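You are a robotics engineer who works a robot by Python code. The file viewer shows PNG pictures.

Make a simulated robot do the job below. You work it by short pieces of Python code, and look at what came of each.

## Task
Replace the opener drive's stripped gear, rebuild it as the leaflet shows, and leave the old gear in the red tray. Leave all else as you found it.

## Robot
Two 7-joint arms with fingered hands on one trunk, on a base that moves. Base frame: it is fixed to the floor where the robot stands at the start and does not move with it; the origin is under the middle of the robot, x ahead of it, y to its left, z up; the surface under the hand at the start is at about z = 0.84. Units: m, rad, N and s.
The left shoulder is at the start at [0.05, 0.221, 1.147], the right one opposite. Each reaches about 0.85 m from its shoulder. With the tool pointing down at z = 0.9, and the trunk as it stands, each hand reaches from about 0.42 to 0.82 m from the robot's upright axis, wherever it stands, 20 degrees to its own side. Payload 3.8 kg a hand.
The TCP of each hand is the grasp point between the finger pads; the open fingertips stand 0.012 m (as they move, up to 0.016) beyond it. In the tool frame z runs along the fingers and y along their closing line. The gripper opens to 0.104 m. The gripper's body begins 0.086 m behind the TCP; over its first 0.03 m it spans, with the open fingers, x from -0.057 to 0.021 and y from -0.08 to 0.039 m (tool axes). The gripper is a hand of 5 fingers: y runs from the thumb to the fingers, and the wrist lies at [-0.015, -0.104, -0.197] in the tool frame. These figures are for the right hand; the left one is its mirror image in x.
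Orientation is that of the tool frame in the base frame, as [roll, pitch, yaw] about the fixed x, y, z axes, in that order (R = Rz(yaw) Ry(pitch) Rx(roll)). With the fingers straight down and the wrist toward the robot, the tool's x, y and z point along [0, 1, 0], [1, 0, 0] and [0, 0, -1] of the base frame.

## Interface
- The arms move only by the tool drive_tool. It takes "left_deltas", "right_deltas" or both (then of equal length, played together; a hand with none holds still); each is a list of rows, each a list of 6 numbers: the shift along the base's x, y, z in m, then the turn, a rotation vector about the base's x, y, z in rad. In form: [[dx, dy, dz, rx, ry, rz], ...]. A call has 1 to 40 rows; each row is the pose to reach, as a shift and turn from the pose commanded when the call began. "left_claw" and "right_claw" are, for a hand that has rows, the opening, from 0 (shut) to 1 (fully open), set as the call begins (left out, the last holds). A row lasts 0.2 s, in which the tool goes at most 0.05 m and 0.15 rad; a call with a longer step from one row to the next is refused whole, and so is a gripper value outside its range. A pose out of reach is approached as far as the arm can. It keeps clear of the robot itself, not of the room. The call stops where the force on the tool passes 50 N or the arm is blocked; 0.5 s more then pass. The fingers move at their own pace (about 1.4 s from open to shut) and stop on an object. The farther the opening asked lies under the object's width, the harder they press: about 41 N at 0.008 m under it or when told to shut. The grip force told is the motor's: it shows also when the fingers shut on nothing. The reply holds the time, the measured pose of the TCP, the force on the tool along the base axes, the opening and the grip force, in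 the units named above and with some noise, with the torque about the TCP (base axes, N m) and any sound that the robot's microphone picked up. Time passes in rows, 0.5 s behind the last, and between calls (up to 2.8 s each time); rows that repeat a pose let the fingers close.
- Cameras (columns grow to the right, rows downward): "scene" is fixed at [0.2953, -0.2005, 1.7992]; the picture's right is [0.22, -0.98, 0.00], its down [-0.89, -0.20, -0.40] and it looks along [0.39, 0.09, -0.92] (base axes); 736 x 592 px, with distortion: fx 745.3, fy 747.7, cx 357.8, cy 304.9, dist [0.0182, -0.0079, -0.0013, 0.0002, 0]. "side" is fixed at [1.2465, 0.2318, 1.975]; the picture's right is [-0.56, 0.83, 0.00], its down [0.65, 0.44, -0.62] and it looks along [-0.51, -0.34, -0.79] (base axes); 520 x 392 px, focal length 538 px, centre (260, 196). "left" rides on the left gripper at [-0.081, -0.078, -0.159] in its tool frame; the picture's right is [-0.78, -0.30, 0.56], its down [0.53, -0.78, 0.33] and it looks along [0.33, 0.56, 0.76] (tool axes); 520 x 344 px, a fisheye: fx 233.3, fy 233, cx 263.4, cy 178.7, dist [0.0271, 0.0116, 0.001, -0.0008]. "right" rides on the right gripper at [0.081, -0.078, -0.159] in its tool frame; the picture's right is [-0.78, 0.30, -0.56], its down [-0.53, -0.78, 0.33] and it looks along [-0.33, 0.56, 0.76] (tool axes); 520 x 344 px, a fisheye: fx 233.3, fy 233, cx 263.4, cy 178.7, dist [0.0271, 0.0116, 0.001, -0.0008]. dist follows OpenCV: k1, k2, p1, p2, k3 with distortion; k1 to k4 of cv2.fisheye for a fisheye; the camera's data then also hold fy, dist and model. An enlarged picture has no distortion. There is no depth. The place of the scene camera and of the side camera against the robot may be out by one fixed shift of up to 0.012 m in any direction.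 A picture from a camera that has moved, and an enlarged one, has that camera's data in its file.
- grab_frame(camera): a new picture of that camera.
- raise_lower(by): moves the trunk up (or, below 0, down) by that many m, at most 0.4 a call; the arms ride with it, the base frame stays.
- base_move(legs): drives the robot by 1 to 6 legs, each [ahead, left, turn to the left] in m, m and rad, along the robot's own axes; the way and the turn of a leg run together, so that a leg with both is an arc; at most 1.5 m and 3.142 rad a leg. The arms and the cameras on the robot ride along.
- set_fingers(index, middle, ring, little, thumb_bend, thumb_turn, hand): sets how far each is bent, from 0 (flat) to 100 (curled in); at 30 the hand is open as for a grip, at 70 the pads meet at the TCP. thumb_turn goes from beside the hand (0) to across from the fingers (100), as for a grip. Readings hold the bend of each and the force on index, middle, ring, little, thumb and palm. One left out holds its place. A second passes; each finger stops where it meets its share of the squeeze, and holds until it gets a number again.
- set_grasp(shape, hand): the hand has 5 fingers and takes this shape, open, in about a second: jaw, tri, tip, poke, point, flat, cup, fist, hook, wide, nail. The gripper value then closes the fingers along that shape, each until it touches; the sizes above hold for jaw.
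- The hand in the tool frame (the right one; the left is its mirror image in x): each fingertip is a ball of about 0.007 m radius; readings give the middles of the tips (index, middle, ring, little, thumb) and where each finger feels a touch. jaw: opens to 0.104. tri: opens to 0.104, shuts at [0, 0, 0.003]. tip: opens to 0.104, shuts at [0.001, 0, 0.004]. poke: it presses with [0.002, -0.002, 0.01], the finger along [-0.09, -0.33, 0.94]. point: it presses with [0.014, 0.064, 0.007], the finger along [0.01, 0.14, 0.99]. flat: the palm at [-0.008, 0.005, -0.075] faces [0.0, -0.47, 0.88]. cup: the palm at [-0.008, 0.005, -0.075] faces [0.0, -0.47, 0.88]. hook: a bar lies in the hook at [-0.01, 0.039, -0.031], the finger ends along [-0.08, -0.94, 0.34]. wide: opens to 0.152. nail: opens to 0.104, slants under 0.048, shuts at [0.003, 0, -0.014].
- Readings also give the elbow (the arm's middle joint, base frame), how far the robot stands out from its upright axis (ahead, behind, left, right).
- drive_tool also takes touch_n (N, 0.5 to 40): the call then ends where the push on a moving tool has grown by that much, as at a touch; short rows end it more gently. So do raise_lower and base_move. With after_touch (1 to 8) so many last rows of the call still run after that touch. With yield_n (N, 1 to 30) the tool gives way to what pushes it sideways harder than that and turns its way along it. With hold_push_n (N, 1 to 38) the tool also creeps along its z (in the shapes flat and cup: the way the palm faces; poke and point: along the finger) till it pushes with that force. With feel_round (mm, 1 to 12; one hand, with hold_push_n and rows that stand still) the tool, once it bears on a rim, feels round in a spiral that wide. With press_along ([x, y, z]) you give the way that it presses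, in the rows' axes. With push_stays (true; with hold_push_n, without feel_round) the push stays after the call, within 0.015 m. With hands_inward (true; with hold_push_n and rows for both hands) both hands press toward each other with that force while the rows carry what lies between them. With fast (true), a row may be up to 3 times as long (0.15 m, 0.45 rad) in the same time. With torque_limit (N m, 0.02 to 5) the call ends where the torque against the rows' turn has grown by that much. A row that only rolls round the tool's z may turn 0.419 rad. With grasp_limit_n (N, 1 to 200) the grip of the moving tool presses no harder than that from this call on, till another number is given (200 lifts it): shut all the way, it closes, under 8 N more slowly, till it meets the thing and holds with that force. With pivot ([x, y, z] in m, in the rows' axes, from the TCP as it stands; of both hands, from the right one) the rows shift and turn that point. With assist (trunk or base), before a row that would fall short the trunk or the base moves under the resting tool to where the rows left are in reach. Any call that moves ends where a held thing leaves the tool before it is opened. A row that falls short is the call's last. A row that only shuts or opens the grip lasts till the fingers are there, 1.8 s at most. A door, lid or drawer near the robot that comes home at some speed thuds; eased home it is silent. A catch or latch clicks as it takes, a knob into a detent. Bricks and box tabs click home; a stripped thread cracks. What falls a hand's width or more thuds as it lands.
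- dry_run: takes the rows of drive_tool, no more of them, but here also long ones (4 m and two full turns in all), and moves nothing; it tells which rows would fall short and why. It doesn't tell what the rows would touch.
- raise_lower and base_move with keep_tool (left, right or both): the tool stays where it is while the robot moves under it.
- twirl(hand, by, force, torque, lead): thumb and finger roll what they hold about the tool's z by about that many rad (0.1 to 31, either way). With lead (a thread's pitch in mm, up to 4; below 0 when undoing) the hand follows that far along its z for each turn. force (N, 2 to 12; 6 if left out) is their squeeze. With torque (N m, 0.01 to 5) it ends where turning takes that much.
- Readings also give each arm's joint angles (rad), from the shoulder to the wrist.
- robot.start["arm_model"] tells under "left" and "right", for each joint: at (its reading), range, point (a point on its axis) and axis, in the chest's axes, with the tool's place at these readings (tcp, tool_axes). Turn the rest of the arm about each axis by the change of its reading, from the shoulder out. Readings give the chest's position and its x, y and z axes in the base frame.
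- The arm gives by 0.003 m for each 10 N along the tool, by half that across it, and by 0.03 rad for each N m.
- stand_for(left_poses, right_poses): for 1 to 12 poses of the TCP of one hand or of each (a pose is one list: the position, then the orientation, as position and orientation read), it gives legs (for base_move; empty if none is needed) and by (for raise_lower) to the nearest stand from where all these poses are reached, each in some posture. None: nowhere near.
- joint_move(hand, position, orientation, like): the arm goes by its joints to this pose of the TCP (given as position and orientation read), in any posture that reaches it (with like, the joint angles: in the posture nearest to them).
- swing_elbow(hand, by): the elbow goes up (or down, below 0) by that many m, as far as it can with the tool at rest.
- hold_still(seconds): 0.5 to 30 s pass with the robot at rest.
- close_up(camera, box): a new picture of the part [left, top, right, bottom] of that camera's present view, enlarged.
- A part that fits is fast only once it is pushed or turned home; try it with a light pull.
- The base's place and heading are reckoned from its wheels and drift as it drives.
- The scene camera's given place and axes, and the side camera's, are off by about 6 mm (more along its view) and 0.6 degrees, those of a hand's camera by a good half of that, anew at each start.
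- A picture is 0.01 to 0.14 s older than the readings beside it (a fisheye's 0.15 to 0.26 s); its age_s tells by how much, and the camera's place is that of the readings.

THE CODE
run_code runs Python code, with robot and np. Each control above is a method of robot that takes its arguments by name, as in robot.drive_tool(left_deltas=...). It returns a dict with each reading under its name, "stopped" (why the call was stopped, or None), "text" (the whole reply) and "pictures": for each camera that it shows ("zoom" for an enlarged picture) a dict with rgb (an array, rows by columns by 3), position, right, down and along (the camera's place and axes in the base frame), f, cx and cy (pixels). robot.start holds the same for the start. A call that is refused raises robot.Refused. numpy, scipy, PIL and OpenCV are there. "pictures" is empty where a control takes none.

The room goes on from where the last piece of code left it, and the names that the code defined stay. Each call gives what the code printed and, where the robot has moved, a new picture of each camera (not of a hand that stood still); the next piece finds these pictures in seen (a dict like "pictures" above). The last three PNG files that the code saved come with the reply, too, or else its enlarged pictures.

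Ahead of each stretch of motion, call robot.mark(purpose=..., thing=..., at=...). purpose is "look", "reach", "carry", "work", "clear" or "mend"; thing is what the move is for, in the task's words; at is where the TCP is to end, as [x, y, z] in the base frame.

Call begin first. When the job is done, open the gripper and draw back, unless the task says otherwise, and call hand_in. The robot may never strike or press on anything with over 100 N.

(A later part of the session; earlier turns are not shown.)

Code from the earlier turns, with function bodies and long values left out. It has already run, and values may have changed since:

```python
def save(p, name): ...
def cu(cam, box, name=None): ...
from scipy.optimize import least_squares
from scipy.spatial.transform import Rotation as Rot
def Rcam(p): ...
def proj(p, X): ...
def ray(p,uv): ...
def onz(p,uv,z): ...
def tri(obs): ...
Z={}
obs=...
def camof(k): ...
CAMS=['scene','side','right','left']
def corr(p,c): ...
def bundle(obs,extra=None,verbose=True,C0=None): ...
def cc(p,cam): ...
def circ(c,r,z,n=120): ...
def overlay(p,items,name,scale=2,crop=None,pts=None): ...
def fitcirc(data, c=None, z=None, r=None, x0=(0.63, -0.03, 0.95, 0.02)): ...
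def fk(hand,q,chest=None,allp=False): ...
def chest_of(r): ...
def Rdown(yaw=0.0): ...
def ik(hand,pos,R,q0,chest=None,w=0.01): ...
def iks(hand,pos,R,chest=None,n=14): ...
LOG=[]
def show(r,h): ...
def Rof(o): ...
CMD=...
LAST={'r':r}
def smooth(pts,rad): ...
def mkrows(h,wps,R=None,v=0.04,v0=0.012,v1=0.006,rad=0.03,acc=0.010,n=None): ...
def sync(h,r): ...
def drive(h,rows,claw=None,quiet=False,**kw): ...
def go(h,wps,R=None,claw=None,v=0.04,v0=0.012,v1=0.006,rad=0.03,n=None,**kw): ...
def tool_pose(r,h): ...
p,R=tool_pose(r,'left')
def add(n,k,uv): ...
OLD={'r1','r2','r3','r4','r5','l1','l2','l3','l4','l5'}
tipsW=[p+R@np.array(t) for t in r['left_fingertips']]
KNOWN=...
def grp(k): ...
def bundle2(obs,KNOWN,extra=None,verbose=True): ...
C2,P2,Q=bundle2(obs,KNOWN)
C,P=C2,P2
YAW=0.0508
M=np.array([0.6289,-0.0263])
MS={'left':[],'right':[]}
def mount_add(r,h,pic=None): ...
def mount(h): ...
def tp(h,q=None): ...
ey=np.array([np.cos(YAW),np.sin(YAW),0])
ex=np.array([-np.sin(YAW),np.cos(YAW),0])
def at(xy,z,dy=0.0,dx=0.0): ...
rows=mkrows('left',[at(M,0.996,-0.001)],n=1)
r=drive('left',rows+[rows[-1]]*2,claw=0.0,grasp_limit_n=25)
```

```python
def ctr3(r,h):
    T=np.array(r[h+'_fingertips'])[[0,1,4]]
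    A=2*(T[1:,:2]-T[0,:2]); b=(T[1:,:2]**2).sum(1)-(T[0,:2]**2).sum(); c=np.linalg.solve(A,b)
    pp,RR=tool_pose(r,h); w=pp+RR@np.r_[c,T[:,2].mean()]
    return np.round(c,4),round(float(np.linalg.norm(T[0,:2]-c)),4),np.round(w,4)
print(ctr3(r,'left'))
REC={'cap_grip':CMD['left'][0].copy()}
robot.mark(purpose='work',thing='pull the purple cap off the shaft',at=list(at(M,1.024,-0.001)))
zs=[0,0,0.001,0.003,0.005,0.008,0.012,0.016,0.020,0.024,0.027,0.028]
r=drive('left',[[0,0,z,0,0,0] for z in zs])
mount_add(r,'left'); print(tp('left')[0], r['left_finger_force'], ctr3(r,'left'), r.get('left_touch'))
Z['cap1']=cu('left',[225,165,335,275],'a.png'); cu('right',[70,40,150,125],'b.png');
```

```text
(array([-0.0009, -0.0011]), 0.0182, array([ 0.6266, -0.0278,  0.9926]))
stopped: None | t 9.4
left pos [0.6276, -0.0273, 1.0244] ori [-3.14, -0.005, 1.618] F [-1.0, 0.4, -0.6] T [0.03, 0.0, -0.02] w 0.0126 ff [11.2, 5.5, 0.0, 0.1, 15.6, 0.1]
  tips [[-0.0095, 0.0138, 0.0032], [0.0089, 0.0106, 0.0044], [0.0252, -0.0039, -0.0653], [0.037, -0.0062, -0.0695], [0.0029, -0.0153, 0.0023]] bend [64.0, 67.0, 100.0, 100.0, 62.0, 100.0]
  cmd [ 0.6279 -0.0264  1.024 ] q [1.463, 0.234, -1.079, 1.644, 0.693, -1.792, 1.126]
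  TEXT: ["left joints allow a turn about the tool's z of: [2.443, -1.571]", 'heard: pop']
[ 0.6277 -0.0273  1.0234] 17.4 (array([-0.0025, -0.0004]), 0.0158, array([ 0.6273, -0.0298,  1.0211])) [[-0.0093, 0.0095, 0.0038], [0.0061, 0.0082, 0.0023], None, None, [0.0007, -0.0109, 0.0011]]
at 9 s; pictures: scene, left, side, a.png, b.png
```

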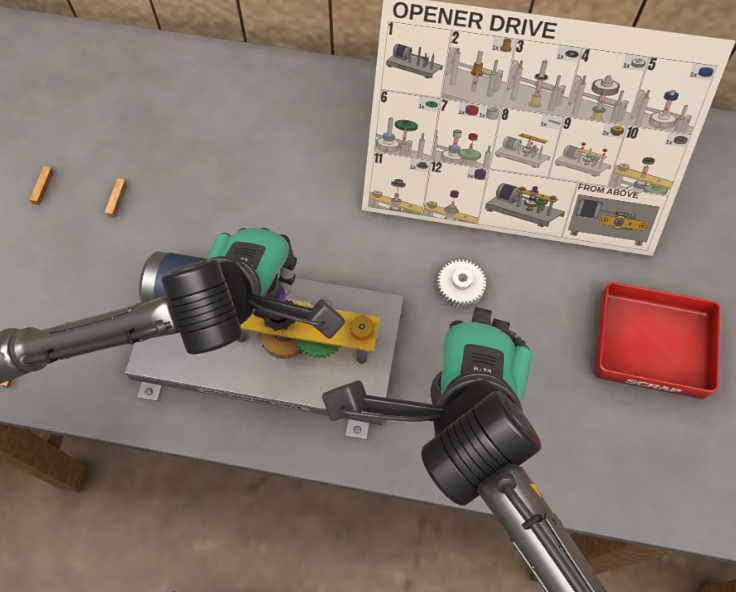

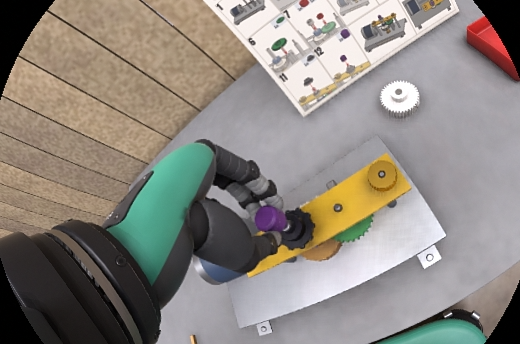

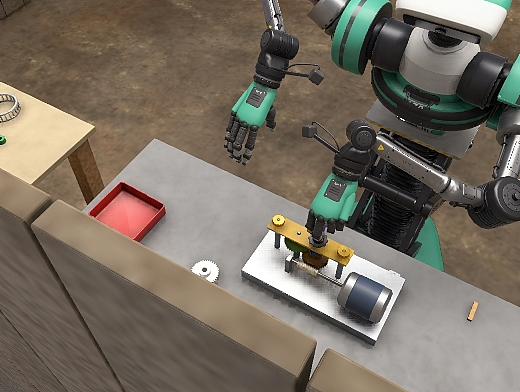

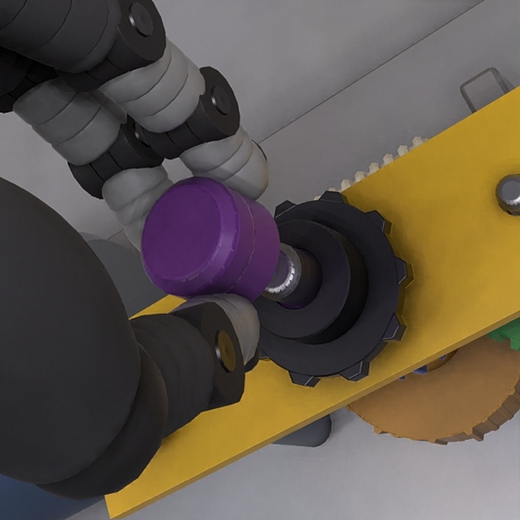

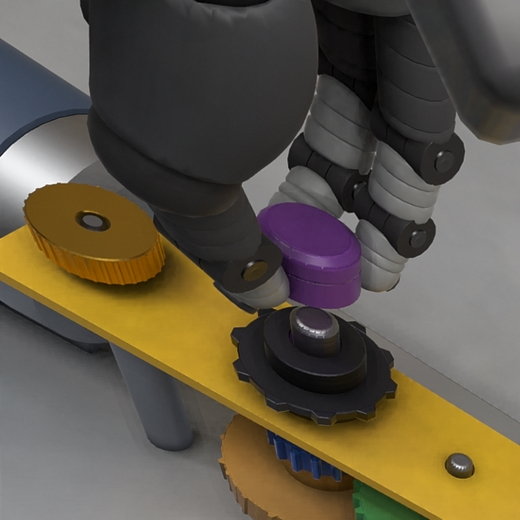

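```python
SPOT={'cap':(0.70,0.335),'sprocket':(0.62,0.335),'bearing':(0.70,0.262),'nutL':(0.62,0.258)}
s=SPOT['cap']
robot.mark(purpose='carry',thing='purple cap to the table',at=list(at(s,0.846)))
rows=mkrows('left',[at((0.65,0.20),1.025),at(s,0.96),at(s,0.858)],rad=0.07)
print(len(rows),robot.dry_run(left_deltas=rows)['text'])
r=drive('left',rows)
r=drive('left',[[0,0,-z,0,0,0] for z in np.arange(0.004,0.0205,0.002)],touch_n=3)
print(tp('left')[0], r.get('left_touch'))
Z['t']=cu('left',[225,165,335,275],'a.png'); cu('side',[400,280,520,392],'b.png');
```

```text
15 every row is in reach
left fingertips at the last pose, as now bent (base frame): [[0.713, 0.326, 0.854], [0.71, 0.345, 0.854], [0.694, 0.36, 0.923], [0.692, 0.372, 0.928], [0.684, 0.336, 0.856]]
stopped: None | t 13.1
left pos [0.7001, 0.3336, 0.8565] ori [-3.139, -0.002, 1.625] F [0.6, 0.0, 0.7] T [-0.03, 0.04, -0.02] w 0.0125 ff [12.7, 3.4, 0.1, 0.1, 15.2, 0.0]
  tips [[-0.0093, 0.0121, 0.004], [0.0089, 0.0106, 0.0044], [0.0252, -0.0039, -0.0653], [0.037, -0.0062, -0.0695], [0.0029, -0.0153, 0.0023]] bend [66.0, 67.0, 100.0, 100.0, 63.0, 100.0]
  cmd [0.7   0.335 0.858] q [1.005, 0.962, -0.862, 1.522, 0.874, -1.072, 0.529]
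  TEXT: ["left joints allow a turn about the tool's z of: [1.396, -2.094]"]
stopped: stopped in row 4 (left hand): the force on the tool changed by as much as was asked; the commanded pose now lies on the row's line, as far along as the tool got | t 14.4
left pos [0.701, 0.334, 0.851] ori [-3.141, -0.002, 1.625] F [-0.5, -0.6, 1.4] T [-0.03, -0.07, -0.06] w 0.0132 ff [18.5, 4.3, 0.0, 0.0, 18.4, 0.0]
  tips [[-0.0042, 0.0141, 0.0032], [0.0104, 0.0082, 0.0025], [0.0252, -0.0039, -0.0653], [0.037, -0.0062, -0.0695], [-0.0036, -0.0162, 0.0027]] bend [65.0, 70.0, 100.0, 100.0, 63.0, 100.0]
  cmd [0.701 0.334 0.851] q [0.997, 0.962, -0.864, 1.518, 0.869, -1.059, 0.531]
  TEXT: ["left joints allow a turn about the tool's z of: [1.396, -2.094]", "stopped in row 4 (left hand): the force on the tool changed by as much as was asked; the commanded pose now lies on the row's line, as far along as the tool got"]
[0.7005 0.3328 0.8525] [[-0.0043, 0.0112, 0.0046], [0.0054, 0.0061, 0.0028], None, None, [-0.0027, -0.0108, 0.0036]]
at 14 s; pictures: scene, left, side, a.png, b.png
```

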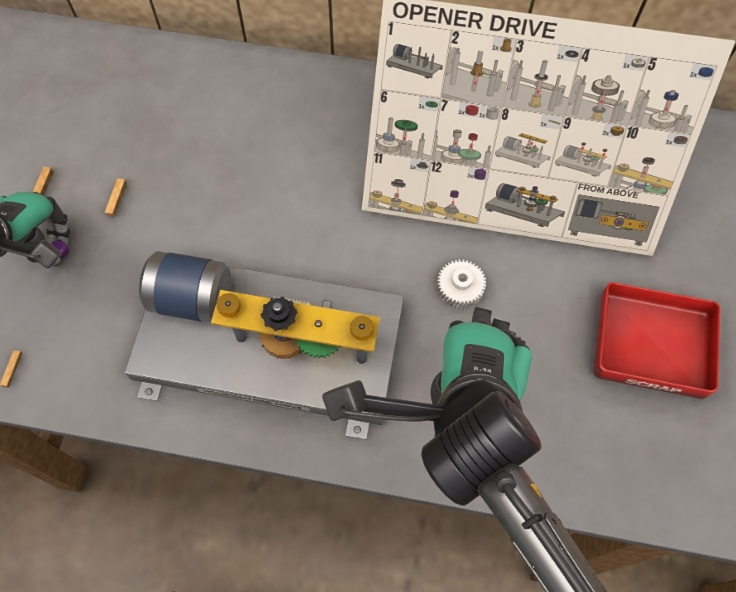

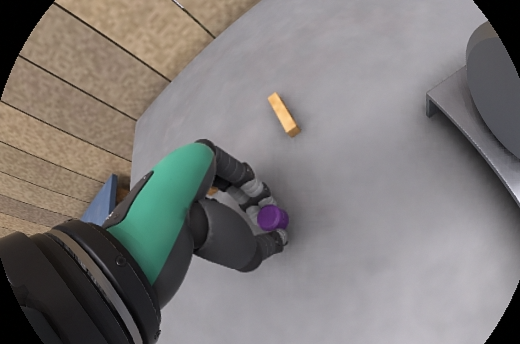

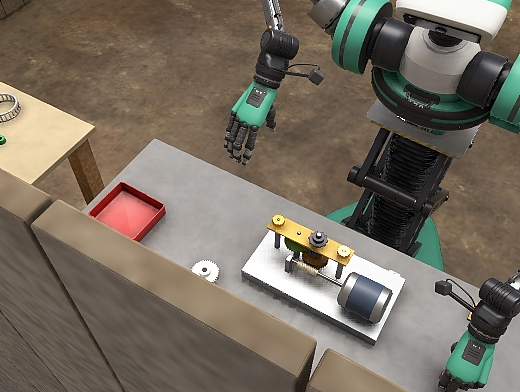

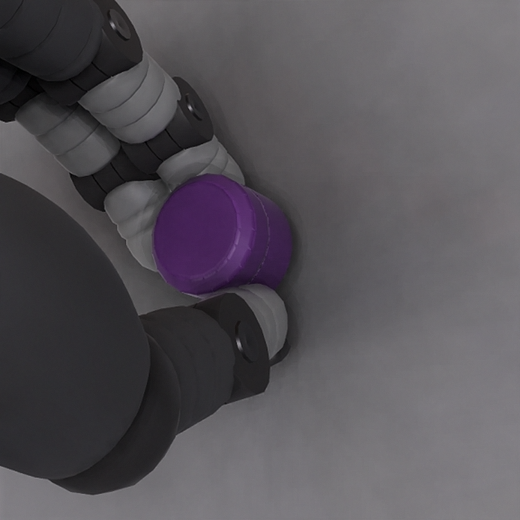

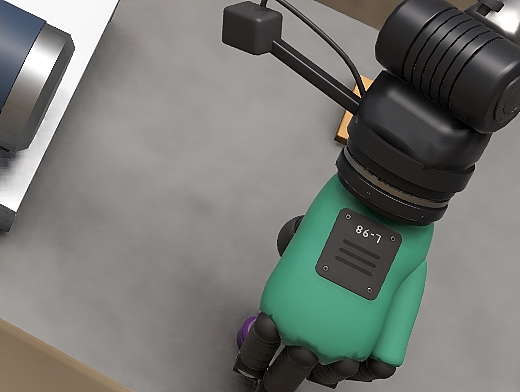

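```python
mount_add(r,'left')
Z['l12']=cu('left',[255,80,315,145],'a.png')
Z['sc8']=cu('scene',[0,190,122,288],'b.png')
Z['l13']=cu('left',[410,60,490,140],'c.png')
print({n:np.round(proj(cc(Z['l12'],'left'),P[n])[0],1).tolist() for n in ['S2a','S2b','S2c','S2d']})
print([m[0] for m in MS['left']])
```

```text
{'S2a': [110.8, 192.7], 'S2b': [168.0, 143.0], 'S2c': [315.5, 403.4], 'S2d': [244.3, 455.4]}
[array([-0.0789, -0.0772, -0.1588]), array([-0.0785, -0.0781, -0.1586]), array([-0.0793, -0.0779, -0.1598]), array([-0.0795, -0.0783, -0.1587]), array([-0.0789, -0.078 , -0.1577]), array([-0.0799, -0.0786, -0.1603])]
at 14 s; pictures: a.png, b.png, c.png
```

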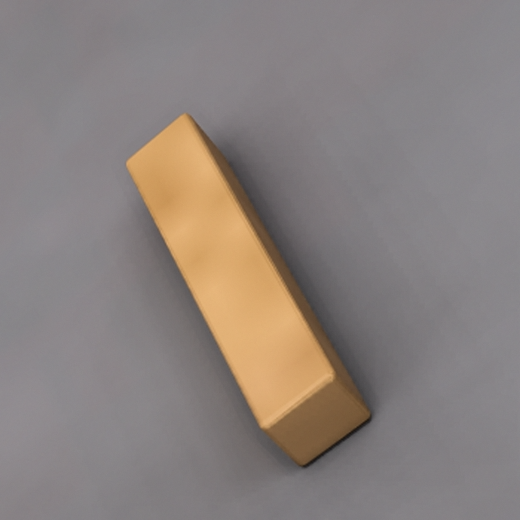

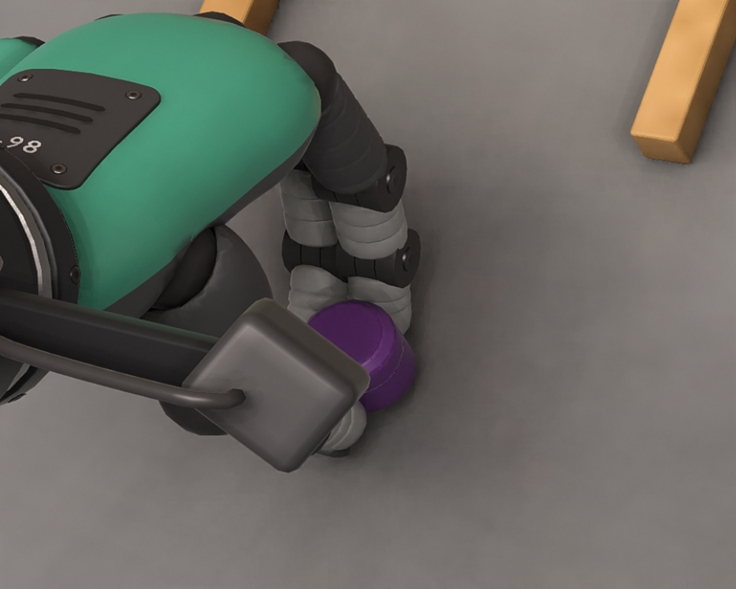

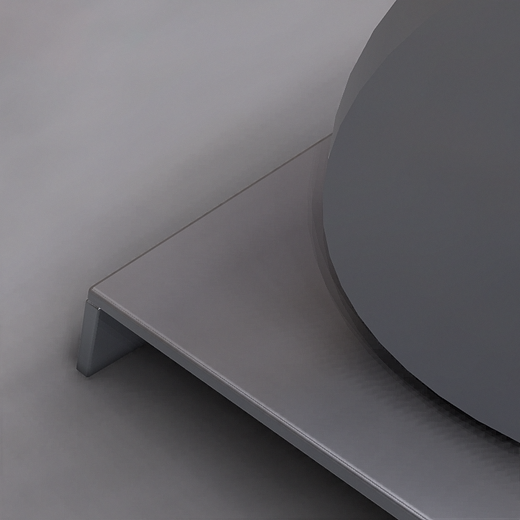

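```python
for n,uv in dict(S2a=(127,163),S2b=(186,113),S2c=(332,376),S2d=(262,428)).items(): add(n,'l12',uv)
obs['BFL']=[('sd3',(96,319)),('l13',(90,290))]
obs['S2e']=[('l12',(372,417)),('sc6',(599,462)),('l4',(319,354))]
obs['S2f']=[('l12',(303,467)),('sc6',(555,458)),('l4',(290,378))]
def ex1(C,P): return [(P['BFL'][2]-P['BNL'][2])/0.0002,(P['S2e'][2]-P['S2f'][2])/0.0002,(P['FLa'][2]-P['S2e'][2]-0.0025)/0.001]
C2,P2,Q=bundle2(obs,KNOWN,ex1)
```

```text
scene [ 0.0044 -0.008   0.0156  0.0034 -0.0074 -0.0063]
side [0.0001 0.0036 0.0094 0.0001 0.0034 0.0078]
right [-0.005   0.0007 -0.     -0.0051 -0.0029  0.0024]
left [-0.0015 -0.0011 -0.0028 -0.005   0.0014 -0.0006]
W [-0.0004  0.0009 -0.0008]
left[0.3781, 0.0799, 1.1825] [ 0.0001 -0.0002  0.0002  0.0004 -0.0006 -0.0003]
left[0.4567, 0.0806, 1.1831] [ 0.0004 -0.0003 -0.      0.0012  0.0006  0.    ]
left[0.5599, -0.1136, 1.1852] [-0.0003  0.0002 -0.0013 -0.0009  0.0006  0.0007]
left[0.627, 0.2496, 1.0112] [-0.0002  0.0003  0.0003 -0.0009 -0.0005 -0.0005]
right[0.3902, -0.1606, 1.2442] [-0.0004  0.0002 -0.     -0.0006 -0.0006 -0.0003]
right[0.4679, -0.1595, 1.2438] [ 0.0002 -0.0001  0.0001  0.0001  0.0004  0.0001]
right[0.468, -0.1596, 1.2438] [ 0.     -0.0001 -0.0001  0.0003  0.      0.0002]
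NL [0.6255 0.0351 0.9775] sd [0.0011 0.001  0.0017] []
NR [ 0.6331 -0.127   0.9775] sd [0.0011 0.0009 0.0017] []
ID [ 0.6308 -0.074   0.9661] sd [0.0011 0.0009 0.0017] [('sc1', [-0.1, 1.7]), ('l1', [-1.6, -0.8])]
CAP [ 0.6286 -0.0269  1.0021] sd [0.0011 0.001  0.0018] [('sc1', [-1.4, 3.4]), ('sd1', [-0.7, 1.8]), ('r1', [2.4, -0.7]), ('l1', [-1.4, -2.2])]
PFL [0.6465 0.054  0.9623] sd [0.0011 0.001  0.0017] []
PNL [0.6025 0.0516 0.9624] sd [0.0011 0.001  0.0017] []
PFR [ 0.6556 -0.1439  0.9622] sd [0.0012 0.0009 0.0017] [('sd1', [-0.5, -1.6]), ('r1', [0.4, -1.5])]
PNR [ 0.6119 -0.1459  0.9623] sd [0.0011 0.001  0.0017] [('sc2', [-2.5, -1.0]), ('r1', [0.9, 3.1]), ('r6', [-0.1, 2.9])]
BFR [ 0.7344 -0.1621  0.8662] sd [0.0013 0.001  0.0018] [('r1', [2.2, -4.2])]
FL [0.5333 0.1391 0.8427] sd [0.0012 0.0011 0.0018] []
FR [ 0.5466 -0.1412  0.8428] sd [0.0012 0.001  0.0018] [('l9', [-0.8, 2.0])]
FLa [0.5229 0.1523 0.8389] sd [0.0012 0.0011 0.0018] []
FLb [0.5245 0.1248 0.8388] sd [0.0012 0.0011 0.0018] []
FRa [ 0.5361 -0.1281  0.8388] sd [0.0012 0.001  0.0018] []
FRb [ 0.5378 -0.1556  0.8389] sd [0.0012 0.001  0.0018] []
BNL [0.5446 0.1691 0.8662] sd [0.0012 0.0011 0.0018] []
BNR [ 0.5606 -0.1703  0.8662] sd [0.0012 0.001  0.0018] []
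G [ 0.7806 -0.2354  0.8648] sd [0.0013 0.0011 0.0018] []
S2a [0.8333 0.2937 0.8478] sd [0.0015 0.0012 0.0019] []
S2b [0.8342 0.2825 0.8477] sd [0.0015 0.0012 0.0019] []
S2c [0.7749 0.2798 0.8476] sd [0.0014 0.0012 0.0019] []
S2d [0.7742 0.291  0.8477] sd [0.0014 0.0012 0.0019] []
BFL [0.7183 0.1766 0.8662] sd [0.0012 0.001  0.0018] []
S2e [0.7748 0.2794 0.8367] sd [0.0014 0.0012 0.0019] [('sc6', [0.2, 1.6])]
S2f [0.774  0.2907 0.8367] sd [0.0014 0.0012 0.0019] []
known l10 [2.  0.3]
known l10 [-1.1 -0.1]
known r7 [-0.8  1.9]
known r7 [-0.3 -2.1]
at 14 s; pictures: none, as the robot has not moved
```

```python
C,P=C2,P2
r=drive('left',[[0,0,-z,0,0,0] for z in np.arange(0.001,0.0075,0.001)],touch_n=3)
print(tp('left')[0], r.get('left_touch'))
Z['t']=cu('left',[225,165,335,275],'a.png');
```

```text
stopped: stopped in row 4 (left hand): the force on the tool changed by as much as was asked; the commanded pose now lies on the row's line, as far along as the tool got | t 15.8
left pos [0.7006, 0.3342, 0.8511] ori [3.136, 0.0, 1.624] F [0.7, 0.1, 1.0] T [-0.04, -0.03, 0.02] w 0.0113 ff [20.0, 7.2, 0.0, 0.0, 22.1, 0.1]
  tips [[-0.0049, 0.0142, 0.003], [0.0107, 0.0103, 0.0039], [0.0252, -0.0039, -0.0653], [0.037, -0.0062, -0.0695], [0.0023, -0.0146, 0.002]] bend [65.0, 68.0, 100.0, 100.0, 63.0, 100.0]
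  cmd [0.7006 0.3342 0.8511] q [0.991, 0.965, -0.86, 1.524, 0.867, -1.056, 0.534]
  TEXT: ["left joints allow a turn about the tool's z of: [1.396, -1.92]", "stopped in row 4 (left hand): the force on the tool changed by as much as was asked; the commanded pose now lies on the row's line, as far along as the tool got"]
[0.7008 0.3348 0.851 ] [[-0.0035, 0.0128, 0.0043], [0.0071, 0.0069, 0.0036], None, None, [0.0008, -0.011, 0.0021]]
at 16 s; pictures: scene, side, a.png
```

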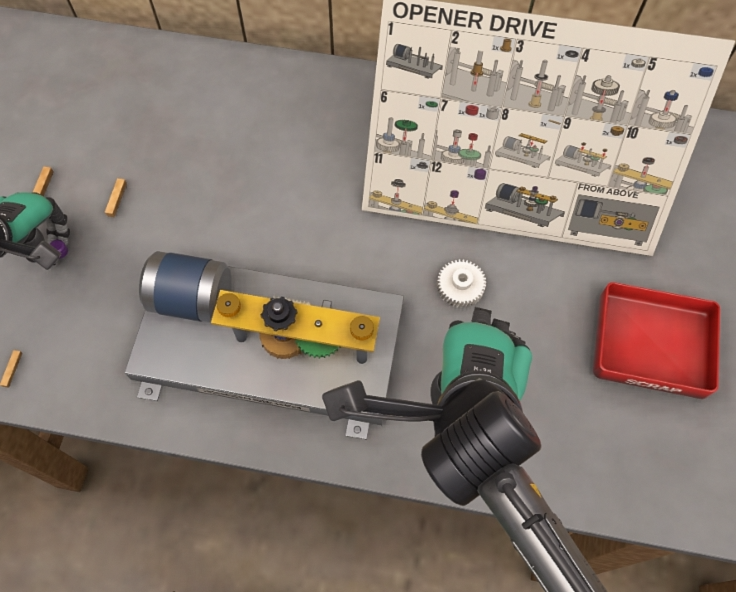

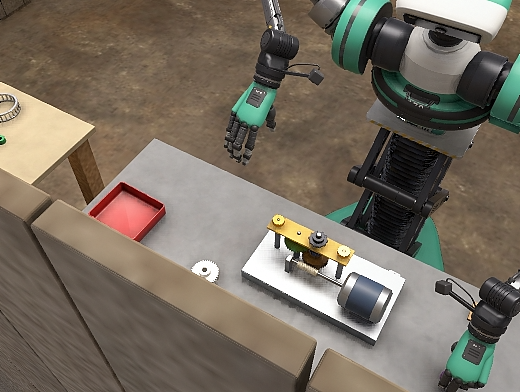

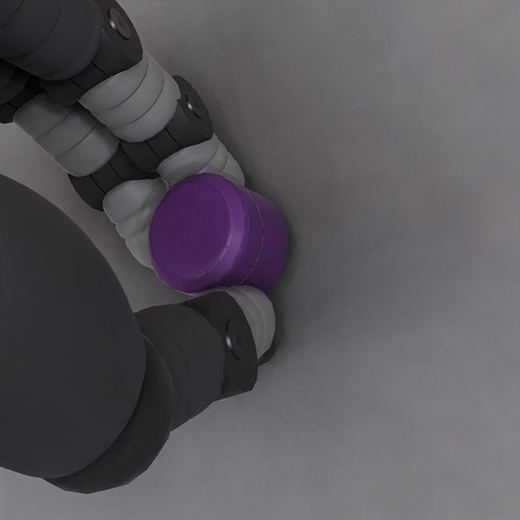

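```python
REC['cap_park']=np.array([0.7007,0.3345,0.851])
Z['sc9']=cu('scene',[218,265,340,363],'a.png')
Z['r8']=cu('right',[85,65,140,125],'b.png')
Z['sd6']=cu('side',[275,205,362,270],'c.png')
```

```text
at 16 s; pictures: a.png, b.png, c.png
```

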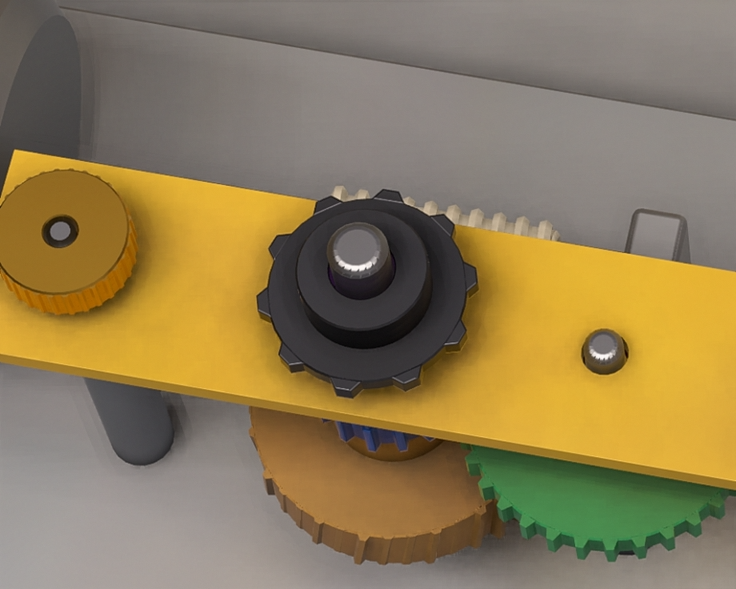

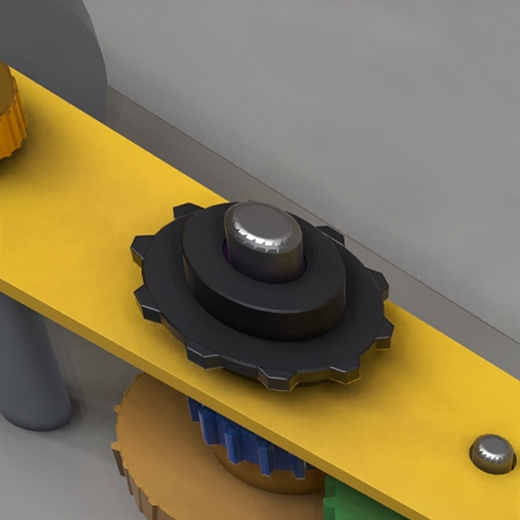

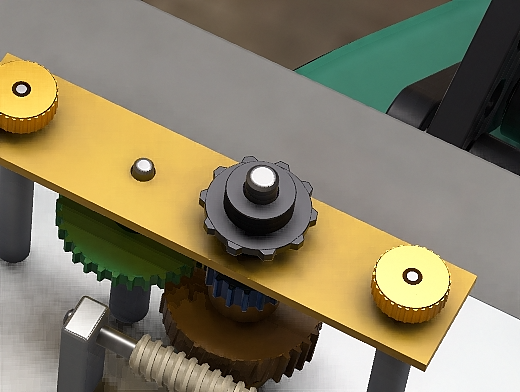

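```python
obs['MT']=[('sc9',(357,246)),('r8',(263,222)),('sd6',(261,177))]
add('ID','sc9',(604,343)); add('ID','r8',(493,447)); add('NL','sc9',(60,231)); add('NL','sd6',(412,276)); add('NR','sd6',(21,88))
def ex1(C,P): return [(P['BFL'][2]-P['BNL'][2])/0.0002,(P['S2e'][2]-P['S2f'][2])/0.0002,(P['FLa'][2]-P['S2e'][2]-0.0025)/0.001,(P['S2e'][2]-0.8395)/0.0007]
C,P,Q=bundle2(obs,KNOWN,ex1,verbose=False)
for n in ['NL','NR','ID','MT','CAP','PFL','PNL','PFR','PNR','BNL','G','S2e']: print(n,P[n])
print(C)
M=P['MT'][:2].copy()
zp=P['PFL'][2]
print(fitcirc([(Q['sc9'],[(296,272),(363,331),(427,272),(310,308),(410,312)]),(Q['r8'],[(183,245),(345,283),(290,312),(230,297),(200,275)])]))
print(fitcirc([(Q['sc9'],[(366,348),(330,337),(405,335)]),(Q['r8'],[(290,338),(230,324),(200,300),(330,330)])],c=M))
it=[circ(M,0.0132,zp+0.0235),circ(M,0.0132,zp+0.0145),circ(M,0.0198,zp+0.0145),circ(M,0.022,zp+0.0145),circ(M,0.022,zp+0.011),circ(M,0.006,P['MT'][2]-0.0015)]
overlay(Q['r8'],it,'a.png');overlay(Q['sc9'],it,'b.png',crop=(220,150,520,420),scale=3)
```

```text
NL [0.6243 0.0341 0.9795]
NR [ 0.6319 -0.1279  0.9795]
ID [ 0.6297 -0.0749  0.9681]
MT [ 0.6276 -0.0278  0.9965]
CAP [ 0.6274 -0.0279  1.004 ]
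PFL [0.6453 0.053  0.9643]
PNL [0.6014 0.0506 0.9644]
PFR [ 0.6544 -0.1448  0.9642]
PNR [ 0.6107 -0.1467  0.9643]
BNL [0.5434 0.168  0.8684]
G [ 0.7792 -0.236   0.8668]
S2e [0.7733 0.2782 0.8392]
{'scene': array([ 0.0057, -0.0074,  0.0142,  0.0036, -0.0082, -0.0063]), 'side': array([-0.0001,  0.0023,  0.0099,  0.001 ,  0.0036,  0.0074]), 'right': array([-0.0035,  0.0012, -0.0014, -0.0048, -0.0035,  0.0023]), 'left': array([-0.0013, -0.0014, -0.0053, -0.0049,  0.0009, -0.0007])}
(array([ 0.6269, -0.0284]), 0.9878, 0.0129, array([ 0.25,  0.31, -0.53,  0.16,  0.26, -0.23,  0.23,  0.11, -0.22, -0.35]))
(array([ 0.6276, -0.0278]), 0.9787, 0.0135, array([ 0.39, -0.15,  0.18, -0.14, -0.07, -0.4 ,  0.18]))
at 16 s; pictures: a.png, b.png
```

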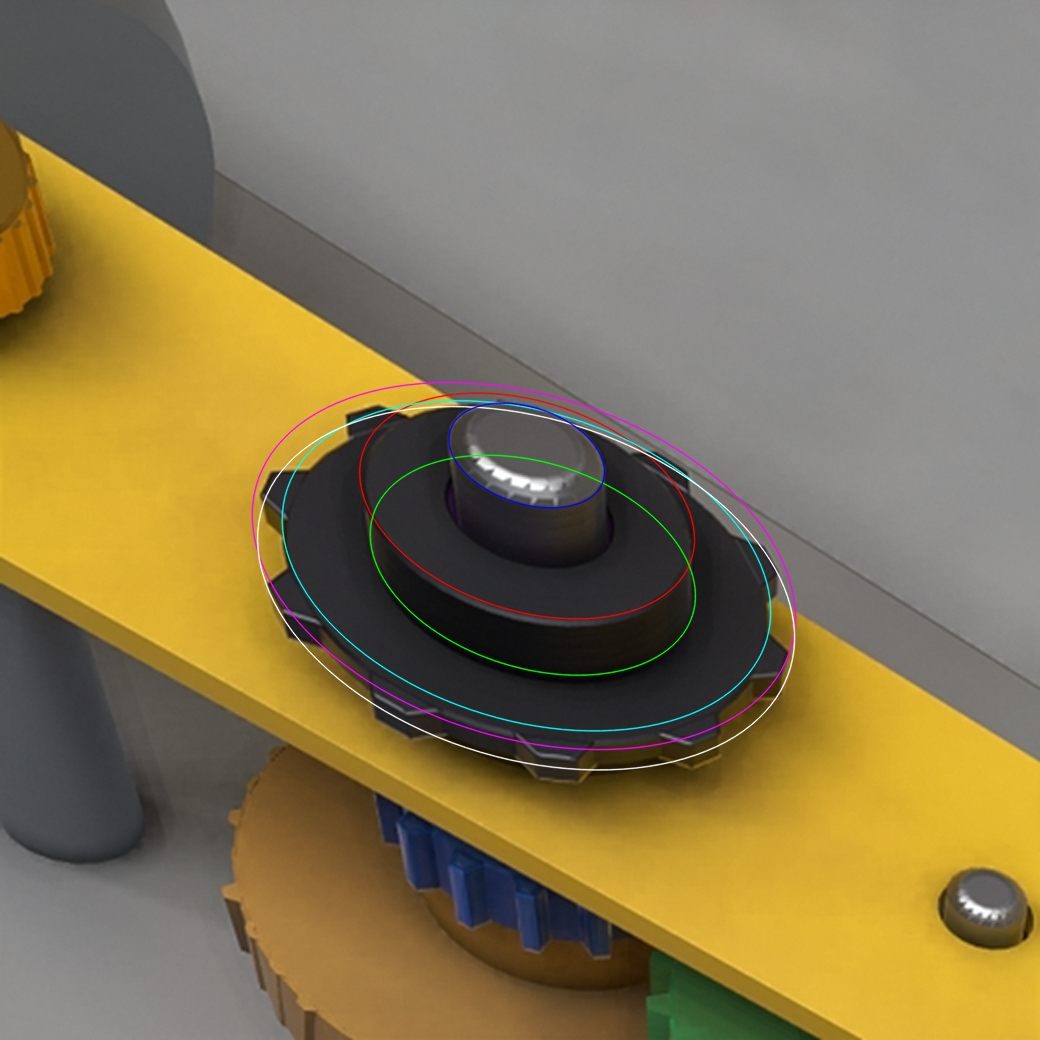

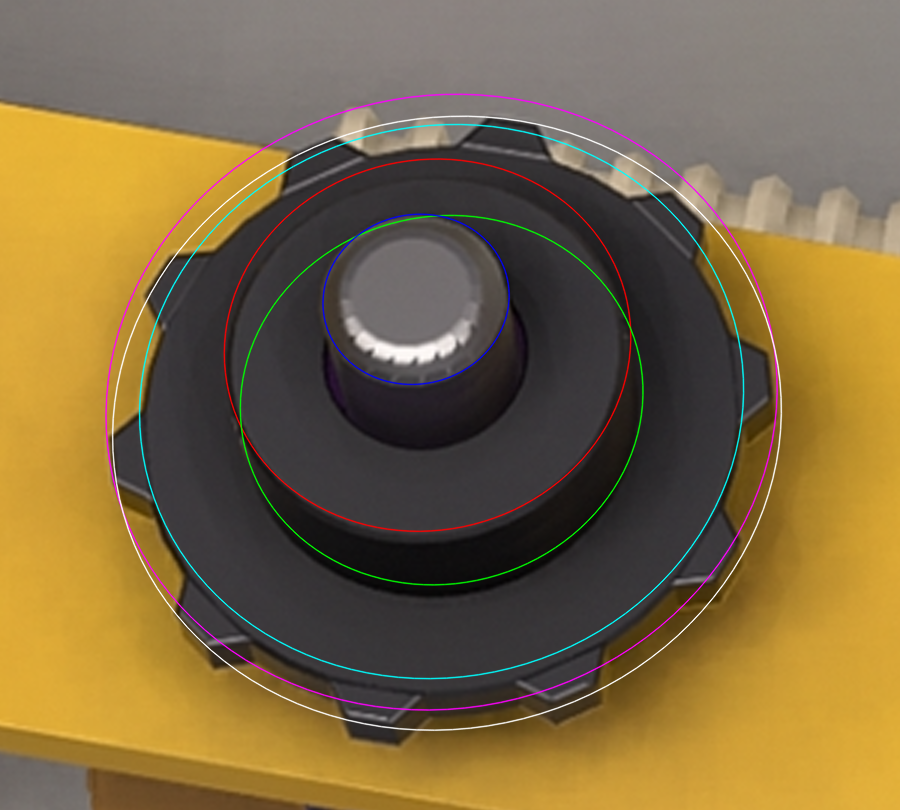

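```python
def drive(h,rows,claw=None,quiet=False,**kw):
    a={h+'_deltas':rows}
    if claw is not None: a[h+'_claw']=float(np.clip(claw/0.104,0,1))
    r=robot.drive_tool(**a,**kw); LOG.append(r); LAST['r']=r
    p0=CMD[h][0]
    if 'hold_push_n' in kw or 'yield_n' in kw:
        CMD[h][0]=np.array(r[h+'_position'],float)
    elif r['stopped']:
        pl=np.vstack([p0,p0+np.array(rows)[:,:3]]); m=np.array(r[h+'_position'],float); best=None
        for a_,b_ in zip(pl[:-1],pl[1:]):
            d=b_-a_; t=np.clip((m-a_)@d/max(d@d,1e-12),0,1); x=a_+t*d
            if best is None or np.linalg.norm(x-m)<np.linalg.norm(best-m): best=x
        CMD[h][0]=best
    else:
        CMD[h]=[p0+np.array(rows[-1][:3]),Rot.from_rotvec(rows[-1][3:]).as_matrix()@CMD[h][1]]
    if not quiet:
        show(r,h); print('  cmd',CMD[h][0],'q',r[h+'_joint angles'],'touch',r.get(h+'_touch'),'meanF',r.get(h+'_mean force'),'grip',r[h+'_finger_force'])
        ex=[l for l in r['text'].split('\n') if not any(l.startswith(x) for x in ('left_','right_','t:','trunk travel','robot x','stands out','chest','left joints','right joints','stopped in'))]
        if ex: print('  TEXT:',ex)
    return r
def leave(h,wps,R=None,wait=2,**k):
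    rows=mkrows(h,wps,R,**k)
    return [[0,0,0.0005*(i+1),0,0,0] for i in range(wait)]+rows
CMD['left'][0]=np.array([0.700,0.335,0.851])
I=P['ID'][:2].copy(); NL=P['NL'][:2].copy(); NR=P['NR'][:2].copy(); YAW=float(np.arctan2(NR[0]-NL[0],NL[1]-NR[1])); print(YAW)
s=SPOT['cap']
robot.mark(purpose='reach',thing='black sprocket',at=list(at(M,0.9895)))
rows=leave('left',[at(s,0.96),at((0.65,0.20),1.03),at(M,1.03,-0.0005),at(M,0.9925,-0.0005)],rad=[0.07,0.07,0.025],v0=0.008,v1=0.002)
print(len(rows))
r=drive('left',rows,claw=0.040)
print(tp('left')[0])
Z['t']=cu('left',[225,165,335,275],'a.png'); cu('right',[70,40,150,125],'b.png'); Z['sc10']=cu('scene',[0,190,122,288],'c.png')
```

```text
0.046934034065250506
18
stopped: None | t 20.8
left pos [0.6275, -0.0289, 0.9917] ori [3.138, -0.002, 1.624] F [0.8, -0.4, 1.0] T [0.01, -0.01, 0.01] w 0.0402 ff [0.0, 0.1, 0.1, 0.0, 0.0, 0.1]
  tips [[-0.0086, 0.0268, 0.0043], [0.009, 0.0272, 0.0028], [0.0251, -0.0067, -0.0557], [0.0361, -0.0085, -0.0616], [0.0003, -0.0285, 0.0026]] bend [54.0, 55.0, 95.0, 96.0, 55.0, 100.0]
  cmd [ 0.6271 -0.0279  0.9925] q [1.393, 0.244, -1.103, 1.663, 0.632, -1.754, 1.148] touch None meanF None grip 0.0
[ 0.6279 -0.0299  0.9918]
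at 21 s; pictures: scene, left, side, a.png, b.png, c.png
```

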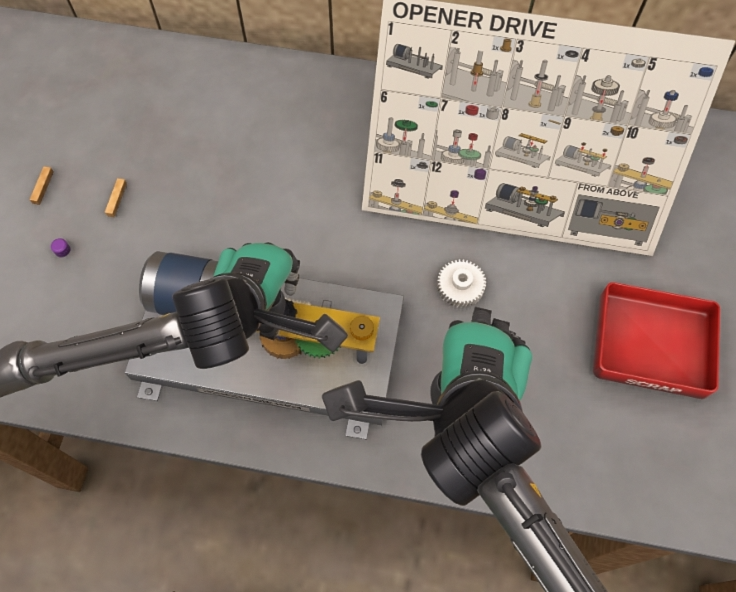

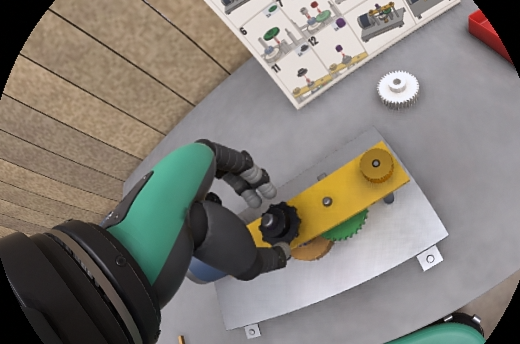

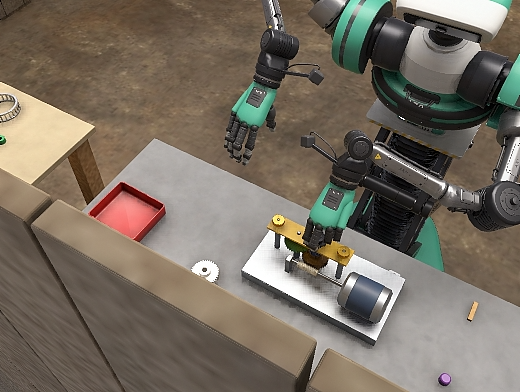

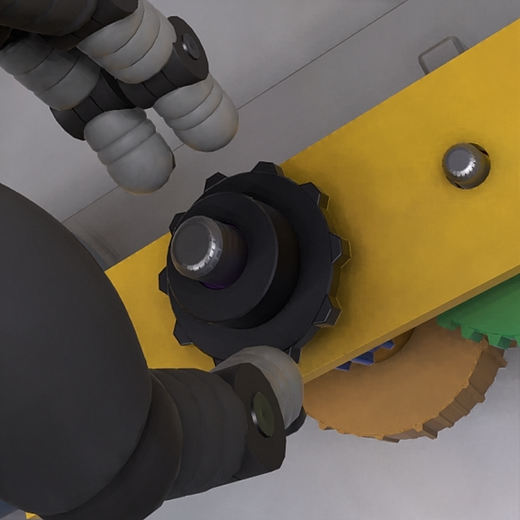

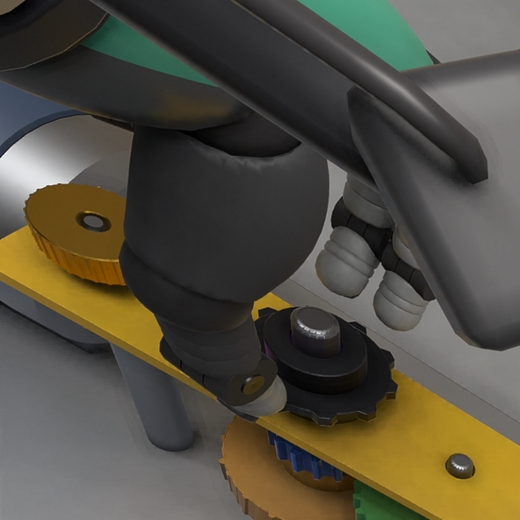

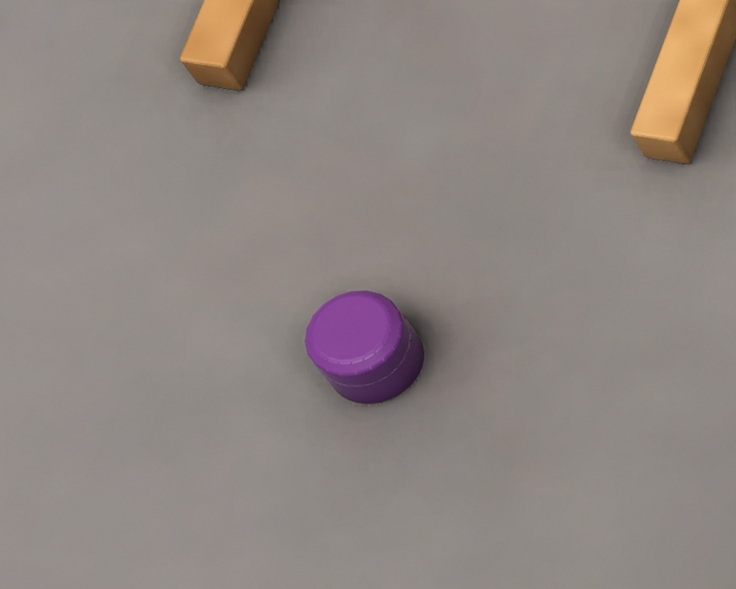

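```python
def close(h,tgt,lim,n=4,**kw):
    rows=mkrows(h,[tgt],n=1,v0=0.01,v1=0.01)
    return drive(h,rows+[rows[-1]]*n,claw=0.0,grasp_limit_n=lim,**kw)
r=close('left',at(M,0.9895,-0.0005),10)
mount_add(r,'left'); print(tp('left')[0],ctr3(r,'left'))
Z['spr0']=cu('left',[225,165,335,275],'a.png'); cu('right',[70,40,150,125],'b.png');
```

```text
stopped: None | t 22.3
left pos [0.6268, -0.028, 0.9896] ori [3.136, 0.0, 1.624] F [-0.6, 0.9, 1.2] T [0.02, -0.03, 0.03] w 0.0237 ff [3.7, 0.5, 0.0, 0.0, 3.5, 0.0]
  tips [[-0.0089, 0.0174, 0.0041], [0.0087, 0.0179, 0.0029], [0.0255, -0.0072, -0.0574], [0.0357, -0.0082, -0.064], [-0.0001, -0.018, 0.0023]] bend [63.0, 62.0, 97.0, 98.0, 61.0, 100.0]
  cmd [ 0.6271 -0.0279  0.9895] q [1.386, 0.248, -1.105, 1.669, 0.628, -1.751, 1.152] touch [[-0.0057, 0.0139, 0.0059], [0.0066, 0.0112, 0.0027], None, None, [-0.0002, -0.0112, 0.003]] meanF [0.23, 0.01, 0.76] grip 6.8
[ 0.6271 -0.0284  0.9889] (array([0.0004, 0.0009]), 0.0189, array([ 0.6277, -0.0276,  0.9865]))
at 22 s; pictures: scene, left, side, a.png, b.png
```

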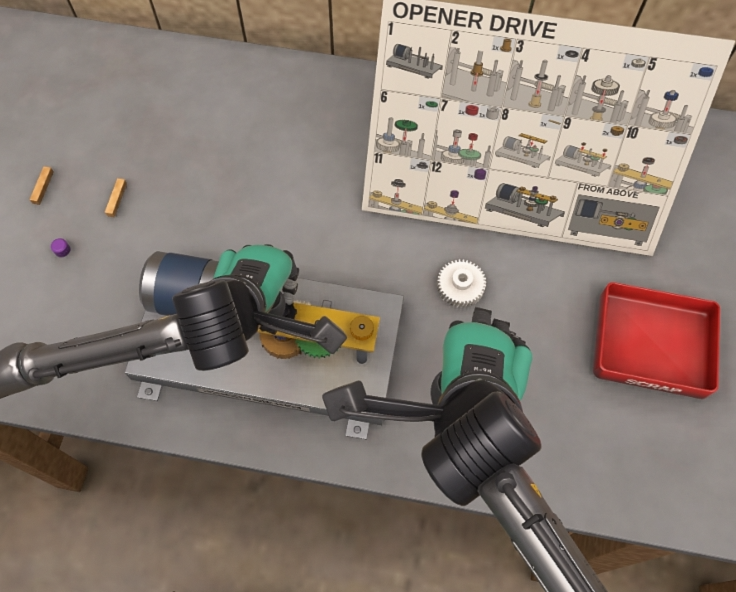

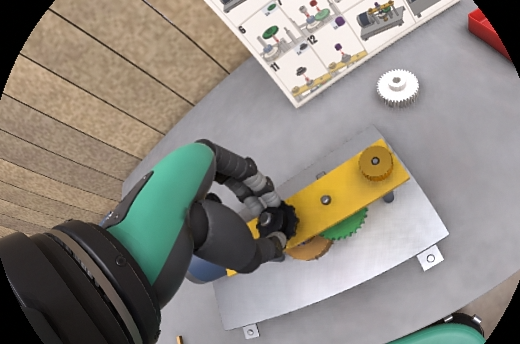

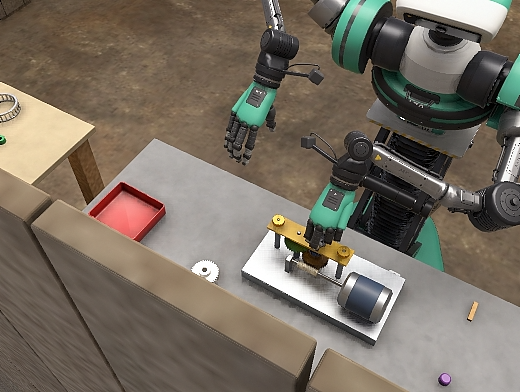

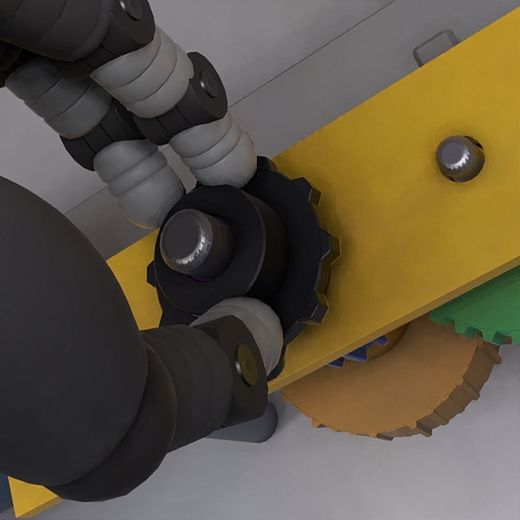

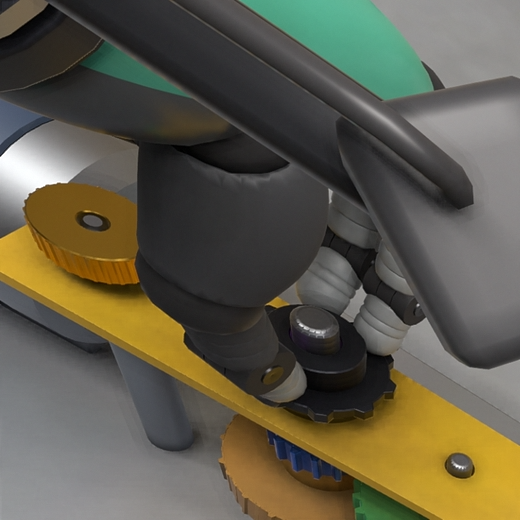

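```python
REC['spr_grip']=CMD['left'][0].copy()
robot.mark(purpose='carry',thing='black sprocket off the shaft to the table',at=list(at(SPOT['sprocket'],0.855)))
def lift(h,dz,v=0.006,**kw):
    return drive(h,mkrows(h,[CMD[h][0]+[0,0,dz]],v=v,v0=0.002,v1=0.005,acc=0.0015),**kw)
r=lift('left',0.034)
print(tp('left')[0],ctr3(r,'left'))
Z['spr1']=cu('left',[225,165,335,275],'a.png'); cu('right',[70,40,150,125],'b.png');
```

```text
stopped: None | t 24.2
left pos [0.6281, -0.0267, 1.0237] ori [3.138, 0.0, 1.624] F [0.3, 0.0, -0.5] T [-0.02, 0.02, -0.04] w 0.019 ff [6.7, 3.8, 0.0, 0.0, 9.4, 0.1]
  tips [[-0.0094, 0.0149, 0.0041], [0.0093, 0.0161, 0.0025], [0.0246, -0.0041, -0.0655], [0.037, -0.0047, -0.0705], [-0.0001, -0.0171, 0.0031]] bend [63.0, 64.0, 100.0, 100.0, 63.0, 100.0]
  cmd [ 0.6271 -0.0279  1.0235] q [1.44, 0.222, -1.061, 1.646, 0.661, -1.801, 1.124] touch [[-0.0053, 0.0122, 0.0053], [0.0062, 0.0123, 0.0024], None, None, [0.0003, -0.0119, 0.0026]] meanF None grip 10.5
[ 0.628  -0.0281  1.0252] (array([0.0009, 0.0005]), 0.0177, array([ 0.6286, -0.0258,  1.0205]))
at 24 s; pictures: scene, left, side, a.png, b.png
```

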